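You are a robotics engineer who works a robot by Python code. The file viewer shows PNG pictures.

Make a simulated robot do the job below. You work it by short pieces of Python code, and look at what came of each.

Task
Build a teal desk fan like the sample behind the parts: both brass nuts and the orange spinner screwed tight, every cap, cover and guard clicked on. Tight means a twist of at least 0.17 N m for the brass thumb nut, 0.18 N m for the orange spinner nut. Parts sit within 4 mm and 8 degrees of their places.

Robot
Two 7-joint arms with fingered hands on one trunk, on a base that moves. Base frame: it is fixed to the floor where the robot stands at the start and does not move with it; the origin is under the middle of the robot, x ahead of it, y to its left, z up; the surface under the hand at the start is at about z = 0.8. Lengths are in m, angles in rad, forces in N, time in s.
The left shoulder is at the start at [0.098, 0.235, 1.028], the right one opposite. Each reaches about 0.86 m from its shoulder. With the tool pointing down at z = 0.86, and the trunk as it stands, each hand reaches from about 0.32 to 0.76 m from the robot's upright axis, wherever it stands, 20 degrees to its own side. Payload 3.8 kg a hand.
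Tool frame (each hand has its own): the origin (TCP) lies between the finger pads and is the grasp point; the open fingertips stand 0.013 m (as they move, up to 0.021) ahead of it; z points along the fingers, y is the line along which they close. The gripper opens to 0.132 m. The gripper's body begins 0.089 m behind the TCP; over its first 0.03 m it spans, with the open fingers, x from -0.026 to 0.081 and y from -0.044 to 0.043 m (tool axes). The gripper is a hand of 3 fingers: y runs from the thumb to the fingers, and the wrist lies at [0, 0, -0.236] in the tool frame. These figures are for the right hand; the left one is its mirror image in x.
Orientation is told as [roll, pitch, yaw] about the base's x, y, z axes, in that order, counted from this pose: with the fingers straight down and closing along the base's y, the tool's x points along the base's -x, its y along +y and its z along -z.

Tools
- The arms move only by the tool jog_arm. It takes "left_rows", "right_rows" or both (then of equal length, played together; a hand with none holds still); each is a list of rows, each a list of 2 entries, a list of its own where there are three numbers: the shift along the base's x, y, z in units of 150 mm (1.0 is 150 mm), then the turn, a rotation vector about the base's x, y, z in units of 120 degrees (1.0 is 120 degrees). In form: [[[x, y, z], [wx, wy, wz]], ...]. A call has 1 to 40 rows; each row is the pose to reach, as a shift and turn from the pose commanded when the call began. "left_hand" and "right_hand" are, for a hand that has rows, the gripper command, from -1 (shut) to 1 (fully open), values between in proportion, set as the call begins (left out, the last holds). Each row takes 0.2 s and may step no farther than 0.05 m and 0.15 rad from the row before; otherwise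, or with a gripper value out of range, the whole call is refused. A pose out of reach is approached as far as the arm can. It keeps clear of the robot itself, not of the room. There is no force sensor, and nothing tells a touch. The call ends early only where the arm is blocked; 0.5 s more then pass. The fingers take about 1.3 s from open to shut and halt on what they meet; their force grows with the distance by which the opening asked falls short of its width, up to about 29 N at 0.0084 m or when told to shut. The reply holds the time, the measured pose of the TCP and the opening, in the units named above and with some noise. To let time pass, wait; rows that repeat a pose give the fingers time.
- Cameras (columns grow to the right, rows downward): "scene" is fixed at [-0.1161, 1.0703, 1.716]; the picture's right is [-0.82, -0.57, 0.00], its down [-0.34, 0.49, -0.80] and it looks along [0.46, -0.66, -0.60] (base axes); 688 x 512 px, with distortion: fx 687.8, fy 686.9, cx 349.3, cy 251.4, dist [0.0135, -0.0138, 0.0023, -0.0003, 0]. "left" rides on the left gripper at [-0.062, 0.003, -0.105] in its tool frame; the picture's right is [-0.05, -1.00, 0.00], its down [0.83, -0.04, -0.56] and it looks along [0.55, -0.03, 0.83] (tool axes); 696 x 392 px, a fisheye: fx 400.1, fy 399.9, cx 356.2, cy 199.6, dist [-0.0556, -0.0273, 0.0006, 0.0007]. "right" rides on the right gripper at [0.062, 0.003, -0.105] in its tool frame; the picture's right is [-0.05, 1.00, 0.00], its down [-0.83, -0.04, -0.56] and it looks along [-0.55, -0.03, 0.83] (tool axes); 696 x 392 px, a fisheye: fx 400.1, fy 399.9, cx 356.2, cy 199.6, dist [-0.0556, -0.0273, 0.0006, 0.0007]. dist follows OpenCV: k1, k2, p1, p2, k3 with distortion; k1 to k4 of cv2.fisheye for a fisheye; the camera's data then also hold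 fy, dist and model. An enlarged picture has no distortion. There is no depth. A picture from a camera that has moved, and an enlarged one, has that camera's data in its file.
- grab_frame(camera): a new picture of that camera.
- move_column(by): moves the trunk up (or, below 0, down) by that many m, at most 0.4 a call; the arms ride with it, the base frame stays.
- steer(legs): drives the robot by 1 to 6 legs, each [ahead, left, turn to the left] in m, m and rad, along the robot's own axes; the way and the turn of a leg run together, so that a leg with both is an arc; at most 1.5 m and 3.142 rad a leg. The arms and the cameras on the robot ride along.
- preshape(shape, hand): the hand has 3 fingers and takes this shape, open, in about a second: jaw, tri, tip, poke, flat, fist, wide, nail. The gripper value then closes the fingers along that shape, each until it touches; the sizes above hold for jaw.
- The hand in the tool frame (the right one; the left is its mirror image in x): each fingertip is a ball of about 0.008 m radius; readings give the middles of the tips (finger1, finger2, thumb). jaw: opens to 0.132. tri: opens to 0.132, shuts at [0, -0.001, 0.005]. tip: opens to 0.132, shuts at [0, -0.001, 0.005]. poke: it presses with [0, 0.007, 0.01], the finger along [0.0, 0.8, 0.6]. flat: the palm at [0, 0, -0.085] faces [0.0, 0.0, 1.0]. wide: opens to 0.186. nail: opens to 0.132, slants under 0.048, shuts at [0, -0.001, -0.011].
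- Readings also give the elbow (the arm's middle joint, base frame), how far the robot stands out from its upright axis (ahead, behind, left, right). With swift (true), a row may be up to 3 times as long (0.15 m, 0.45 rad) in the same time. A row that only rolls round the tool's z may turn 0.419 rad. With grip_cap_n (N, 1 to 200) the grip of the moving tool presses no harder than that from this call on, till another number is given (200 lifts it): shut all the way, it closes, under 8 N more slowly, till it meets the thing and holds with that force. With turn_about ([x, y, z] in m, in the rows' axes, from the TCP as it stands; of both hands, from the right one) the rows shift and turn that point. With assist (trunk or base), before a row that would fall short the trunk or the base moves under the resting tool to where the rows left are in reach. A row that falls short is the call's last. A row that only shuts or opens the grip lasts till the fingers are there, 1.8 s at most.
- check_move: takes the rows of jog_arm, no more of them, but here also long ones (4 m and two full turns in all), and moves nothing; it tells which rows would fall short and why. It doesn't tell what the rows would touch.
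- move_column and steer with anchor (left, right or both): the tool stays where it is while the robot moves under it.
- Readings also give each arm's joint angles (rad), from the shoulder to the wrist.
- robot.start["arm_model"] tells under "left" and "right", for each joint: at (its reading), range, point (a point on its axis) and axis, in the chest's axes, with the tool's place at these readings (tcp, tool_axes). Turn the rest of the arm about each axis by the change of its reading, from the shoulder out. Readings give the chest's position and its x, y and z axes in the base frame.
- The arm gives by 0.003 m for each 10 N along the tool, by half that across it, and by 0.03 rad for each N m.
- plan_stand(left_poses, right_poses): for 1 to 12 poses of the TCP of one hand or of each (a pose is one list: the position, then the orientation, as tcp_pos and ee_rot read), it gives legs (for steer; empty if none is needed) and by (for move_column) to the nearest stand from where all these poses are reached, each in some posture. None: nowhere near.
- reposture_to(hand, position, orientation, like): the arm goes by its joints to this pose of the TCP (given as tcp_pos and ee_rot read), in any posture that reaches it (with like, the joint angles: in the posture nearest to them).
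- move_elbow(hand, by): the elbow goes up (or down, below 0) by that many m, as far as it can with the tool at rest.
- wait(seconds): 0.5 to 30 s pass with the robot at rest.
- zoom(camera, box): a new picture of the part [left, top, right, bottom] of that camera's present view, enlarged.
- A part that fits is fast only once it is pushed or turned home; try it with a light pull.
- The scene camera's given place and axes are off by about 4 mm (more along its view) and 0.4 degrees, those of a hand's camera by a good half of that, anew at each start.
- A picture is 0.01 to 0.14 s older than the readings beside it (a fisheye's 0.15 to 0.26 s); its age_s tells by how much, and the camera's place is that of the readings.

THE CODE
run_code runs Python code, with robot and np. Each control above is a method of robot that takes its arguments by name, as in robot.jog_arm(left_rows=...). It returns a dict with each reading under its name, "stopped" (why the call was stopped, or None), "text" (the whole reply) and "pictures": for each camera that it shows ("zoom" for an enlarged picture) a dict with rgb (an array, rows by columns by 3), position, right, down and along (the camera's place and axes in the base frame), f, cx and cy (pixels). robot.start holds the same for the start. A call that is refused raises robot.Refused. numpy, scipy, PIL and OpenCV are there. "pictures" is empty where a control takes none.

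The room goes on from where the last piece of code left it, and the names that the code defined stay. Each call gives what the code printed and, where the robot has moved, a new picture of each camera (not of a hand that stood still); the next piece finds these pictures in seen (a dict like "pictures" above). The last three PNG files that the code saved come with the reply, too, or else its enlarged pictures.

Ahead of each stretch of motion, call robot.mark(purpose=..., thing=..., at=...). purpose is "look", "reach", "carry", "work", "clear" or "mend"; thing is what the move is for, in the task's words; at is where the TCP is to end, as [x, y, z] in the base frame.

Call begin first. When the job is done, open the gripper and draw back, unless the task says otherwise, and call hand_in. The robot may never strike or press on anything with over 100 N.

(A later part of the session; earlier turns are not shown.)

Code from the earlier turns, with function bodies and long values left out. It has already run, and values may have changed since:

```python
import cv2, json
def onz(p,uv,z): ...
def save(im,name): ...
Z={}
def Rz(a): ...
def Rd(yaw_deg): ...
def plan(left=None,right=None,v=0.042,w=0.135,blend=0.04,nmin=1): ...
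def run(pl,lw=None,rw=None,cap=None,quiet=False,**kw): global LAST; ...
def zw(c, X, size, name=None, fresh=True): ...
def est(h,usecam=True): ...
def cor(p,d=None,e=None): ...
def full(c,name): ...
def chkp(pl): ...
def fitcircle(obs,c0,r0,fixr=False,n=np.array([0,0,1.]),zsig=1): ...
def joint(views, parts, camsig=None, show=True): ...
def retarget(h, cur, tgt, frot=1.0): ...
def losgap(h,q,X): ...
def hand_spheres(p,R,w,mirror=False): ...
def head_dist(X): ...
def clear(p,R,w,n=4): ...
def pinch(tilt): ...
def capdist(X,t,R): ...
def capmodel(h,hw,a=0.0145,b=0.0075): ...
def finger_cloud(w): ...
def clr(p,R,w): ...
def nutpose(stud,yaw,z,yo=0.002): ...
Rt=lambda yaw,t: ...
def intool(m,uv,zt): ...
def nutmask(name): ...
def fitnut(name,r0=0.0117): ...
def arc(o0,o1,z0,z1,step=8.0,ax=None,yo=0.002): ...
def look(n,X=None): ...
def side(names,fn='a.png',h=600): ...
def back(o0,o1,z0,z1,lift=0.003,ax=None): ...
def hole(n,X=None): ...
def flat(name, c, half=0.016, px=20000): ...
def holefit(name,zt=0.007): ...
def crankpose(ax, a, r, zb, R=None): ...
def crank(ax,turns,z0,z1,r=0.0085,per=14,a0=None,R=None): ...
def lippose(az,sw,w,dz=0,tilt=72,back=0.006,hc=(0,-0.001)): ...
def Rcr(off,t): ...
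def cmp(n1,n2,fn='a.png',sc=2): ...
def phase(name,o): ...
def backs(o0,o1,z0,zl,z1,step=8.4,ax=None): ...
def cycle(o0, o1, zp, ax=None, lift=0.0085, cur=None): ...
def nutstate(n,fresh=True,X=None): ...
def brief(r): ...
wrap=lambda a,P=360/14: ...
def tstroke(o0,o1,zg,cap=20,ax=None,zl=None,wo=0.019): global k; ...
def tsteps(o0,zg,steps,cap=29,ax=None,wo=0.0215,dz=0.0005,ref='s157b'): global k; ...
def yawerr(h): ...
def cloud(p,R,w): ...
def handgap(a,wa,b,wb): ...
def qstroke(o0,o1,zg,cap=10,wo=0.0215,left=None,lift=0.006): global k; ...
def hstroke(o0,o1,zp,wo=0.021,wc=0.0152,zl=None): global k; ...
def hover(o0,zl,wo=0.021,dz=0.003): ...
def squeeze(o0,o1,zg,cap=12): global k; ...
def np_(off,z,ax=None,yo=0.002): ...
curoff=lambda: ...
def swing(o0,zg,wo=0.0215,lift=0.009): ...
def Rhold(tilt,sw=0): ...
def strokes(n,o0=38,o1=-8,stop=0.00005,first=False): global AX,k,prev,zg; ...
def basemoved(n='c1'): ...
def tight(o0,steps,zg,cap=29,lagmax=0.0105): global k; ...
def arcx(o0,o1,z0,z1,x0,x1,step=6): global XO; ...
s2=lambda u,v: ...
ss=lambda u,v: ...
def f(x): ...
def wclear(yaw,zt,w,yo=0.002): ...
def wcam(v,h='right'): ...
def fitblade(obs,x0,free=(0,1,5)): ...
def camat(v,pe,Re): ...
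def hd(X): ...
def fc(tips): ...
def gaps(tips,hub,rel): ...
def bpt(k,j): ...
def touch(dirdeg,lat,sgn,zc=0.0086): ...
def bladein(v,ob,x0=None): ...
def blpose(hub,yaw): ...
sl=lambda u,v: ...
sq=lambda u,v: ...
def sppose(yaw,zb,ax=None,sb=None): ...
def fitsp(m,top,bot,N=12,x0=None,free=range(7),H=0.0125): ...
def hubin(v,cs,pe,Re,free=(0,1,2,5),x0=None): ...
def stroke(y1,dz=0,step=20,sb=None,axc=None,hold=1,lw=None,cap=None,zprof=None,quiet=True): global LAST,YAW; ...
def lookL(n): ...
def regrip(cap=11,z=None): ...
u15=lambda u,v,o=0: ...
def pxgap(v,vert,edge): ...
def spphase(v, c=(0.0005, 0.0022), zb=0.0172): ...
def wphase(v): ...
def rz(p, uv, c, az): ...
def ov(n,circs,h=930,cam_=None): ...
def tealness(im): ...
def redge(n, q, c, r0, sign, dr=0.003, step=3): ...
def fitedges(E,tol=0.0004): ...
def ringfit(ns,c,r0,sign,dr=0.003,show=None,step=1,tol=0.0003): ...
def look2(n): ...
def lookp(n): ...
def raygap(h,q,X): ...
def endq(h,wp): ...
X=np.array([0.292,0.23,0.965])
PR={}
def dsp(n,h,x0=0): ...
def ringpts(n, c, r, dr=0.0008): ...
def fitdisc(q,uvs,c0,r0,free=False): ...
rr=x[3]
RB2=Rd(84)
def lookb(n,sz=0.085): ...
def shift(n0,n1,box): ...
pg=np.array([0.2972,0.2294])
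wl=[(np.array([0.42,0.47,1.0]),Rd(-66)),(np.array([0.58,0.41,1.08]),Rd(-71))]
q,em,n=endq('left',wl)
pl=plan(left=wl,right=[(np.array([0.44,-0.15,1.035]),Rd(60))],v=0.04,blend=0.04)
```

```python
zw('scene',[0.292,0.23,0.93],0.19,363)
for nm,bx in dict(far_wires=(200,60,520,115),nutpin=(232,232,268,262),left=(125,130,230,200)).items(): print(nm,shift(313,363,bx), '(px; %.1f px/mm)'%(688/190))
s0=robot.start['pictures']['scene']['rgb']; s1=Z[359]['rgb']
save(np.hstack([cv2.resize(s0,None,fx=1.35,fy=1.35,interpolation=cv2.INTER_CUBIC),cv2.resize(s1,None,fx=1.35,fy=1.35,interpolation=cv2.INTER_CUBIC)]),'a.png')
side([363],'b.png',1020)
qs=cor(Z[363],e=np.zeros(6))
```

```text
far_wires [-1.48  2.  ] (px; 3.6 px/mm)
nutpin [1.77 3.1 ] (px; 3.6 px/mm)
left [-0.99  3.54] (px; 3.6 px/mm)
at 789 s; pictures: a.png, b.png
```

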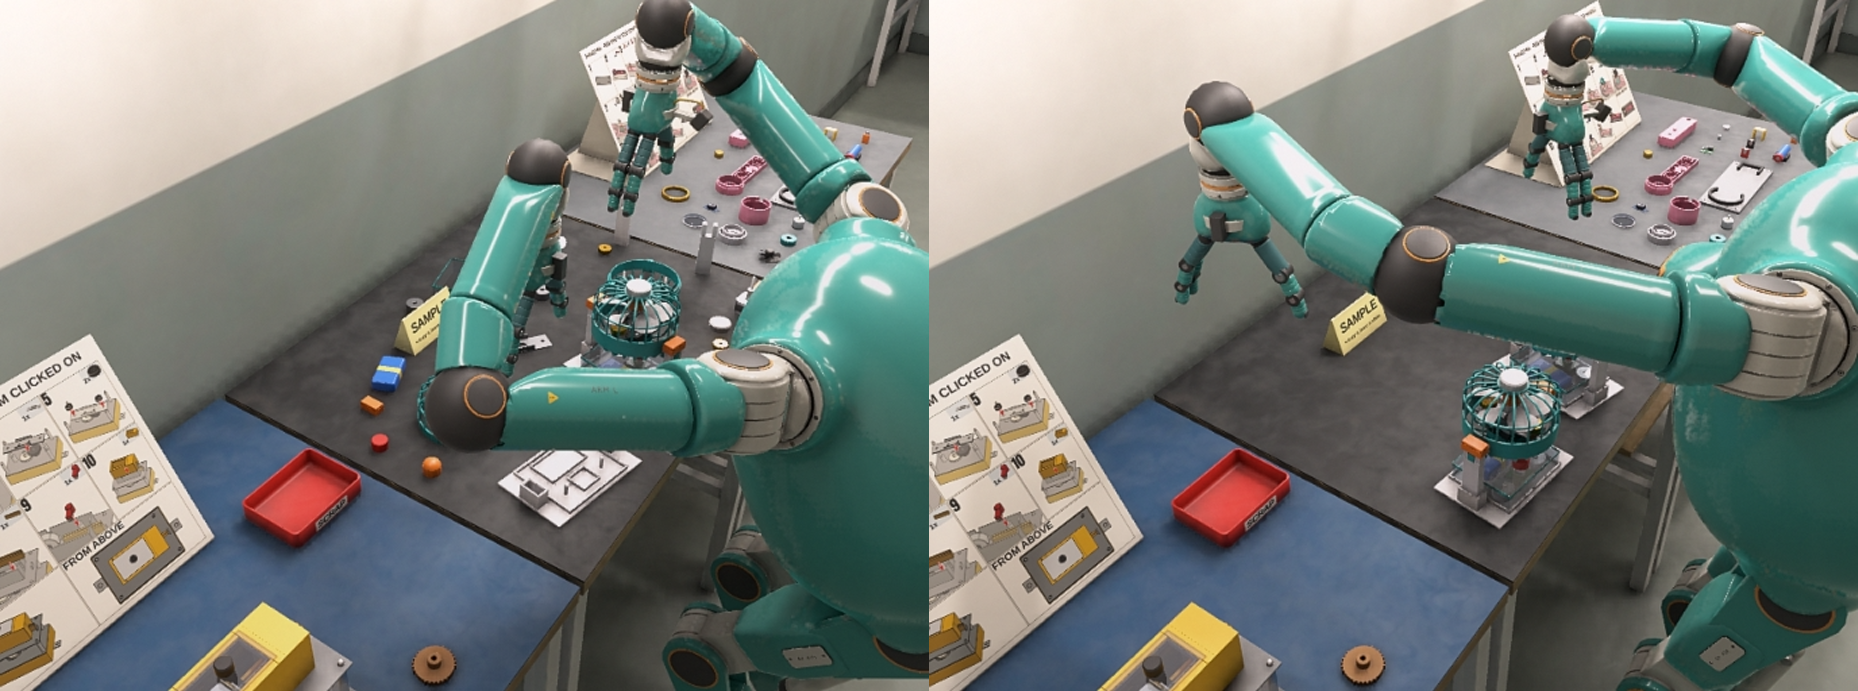

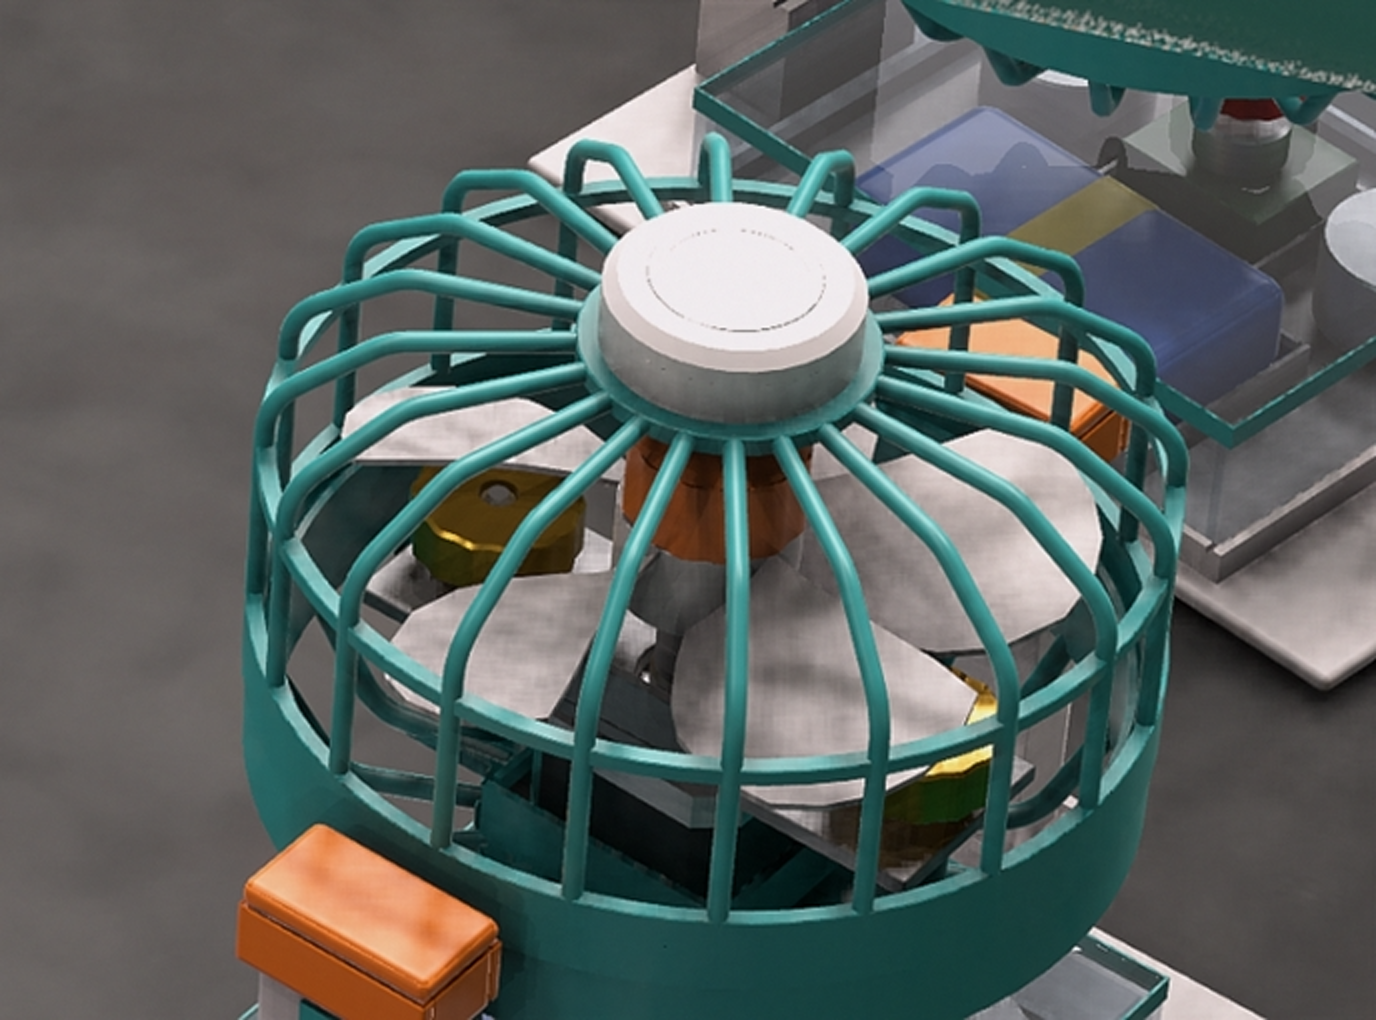

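```python
d=dsp(363,1020)
capc=np.mean([onz(qs,d(*p),0.9135) for p in [(244,886),(322,823),(499,922),(425,987)]],0)
xd=fitcircle([(qs,[d(*p) for p in [(579,343),(600,394),(662,429),(732,440),(802,430),(863,394),(885,344)]])],[0.292,0.2305,0.9616],0.0211,fixr=True,zsig=1e-5)
Rbb=Rz(np.radians(-6.3)); print('scene: hub - left cap in fan frame mm',np.round(Rbb.T@(xd[:3]-capc)*1000,1))
qr=camat(357,*PR[357]); d=dsp(357,930,930)
cap2=np.mean([onz(qr,d(*p),0.9135) for p in [(1299,174),(1435,169),(1433,236),(1299,241)]],0)
xr=fitcircle([(qr,[d(*p) for p in [(1333,656),(1388,620),(1444,651),(1388,689)]])],[0.292,0.2305,0.9722],rr,zsig=1e-5)
print('hand: badge - right cap mm',np.round(Rbb.T@(xr[:3]-cap2)*1000,1))
```

```text
circle [0.292  0.2298 0.9616 0.0211] base mm [  5.3  -1.3 961.6] res [-3, 2, 2, 0, -2, -2, 1]
scene: hub - left cap in fan frame mm [  1.8 -78.5  48.1]
circle [0.2914 0.2324 0.9722 0.0119] base mm [  4.5   1.2 972.2] res [1, -1, 1, -1]
hand: badge - right cap mm [-0.4 79.7 58.7]
at 789 s; pictures: none, as the robot has not moved
```

Request:
hand_in()

```text
Handed in.
```

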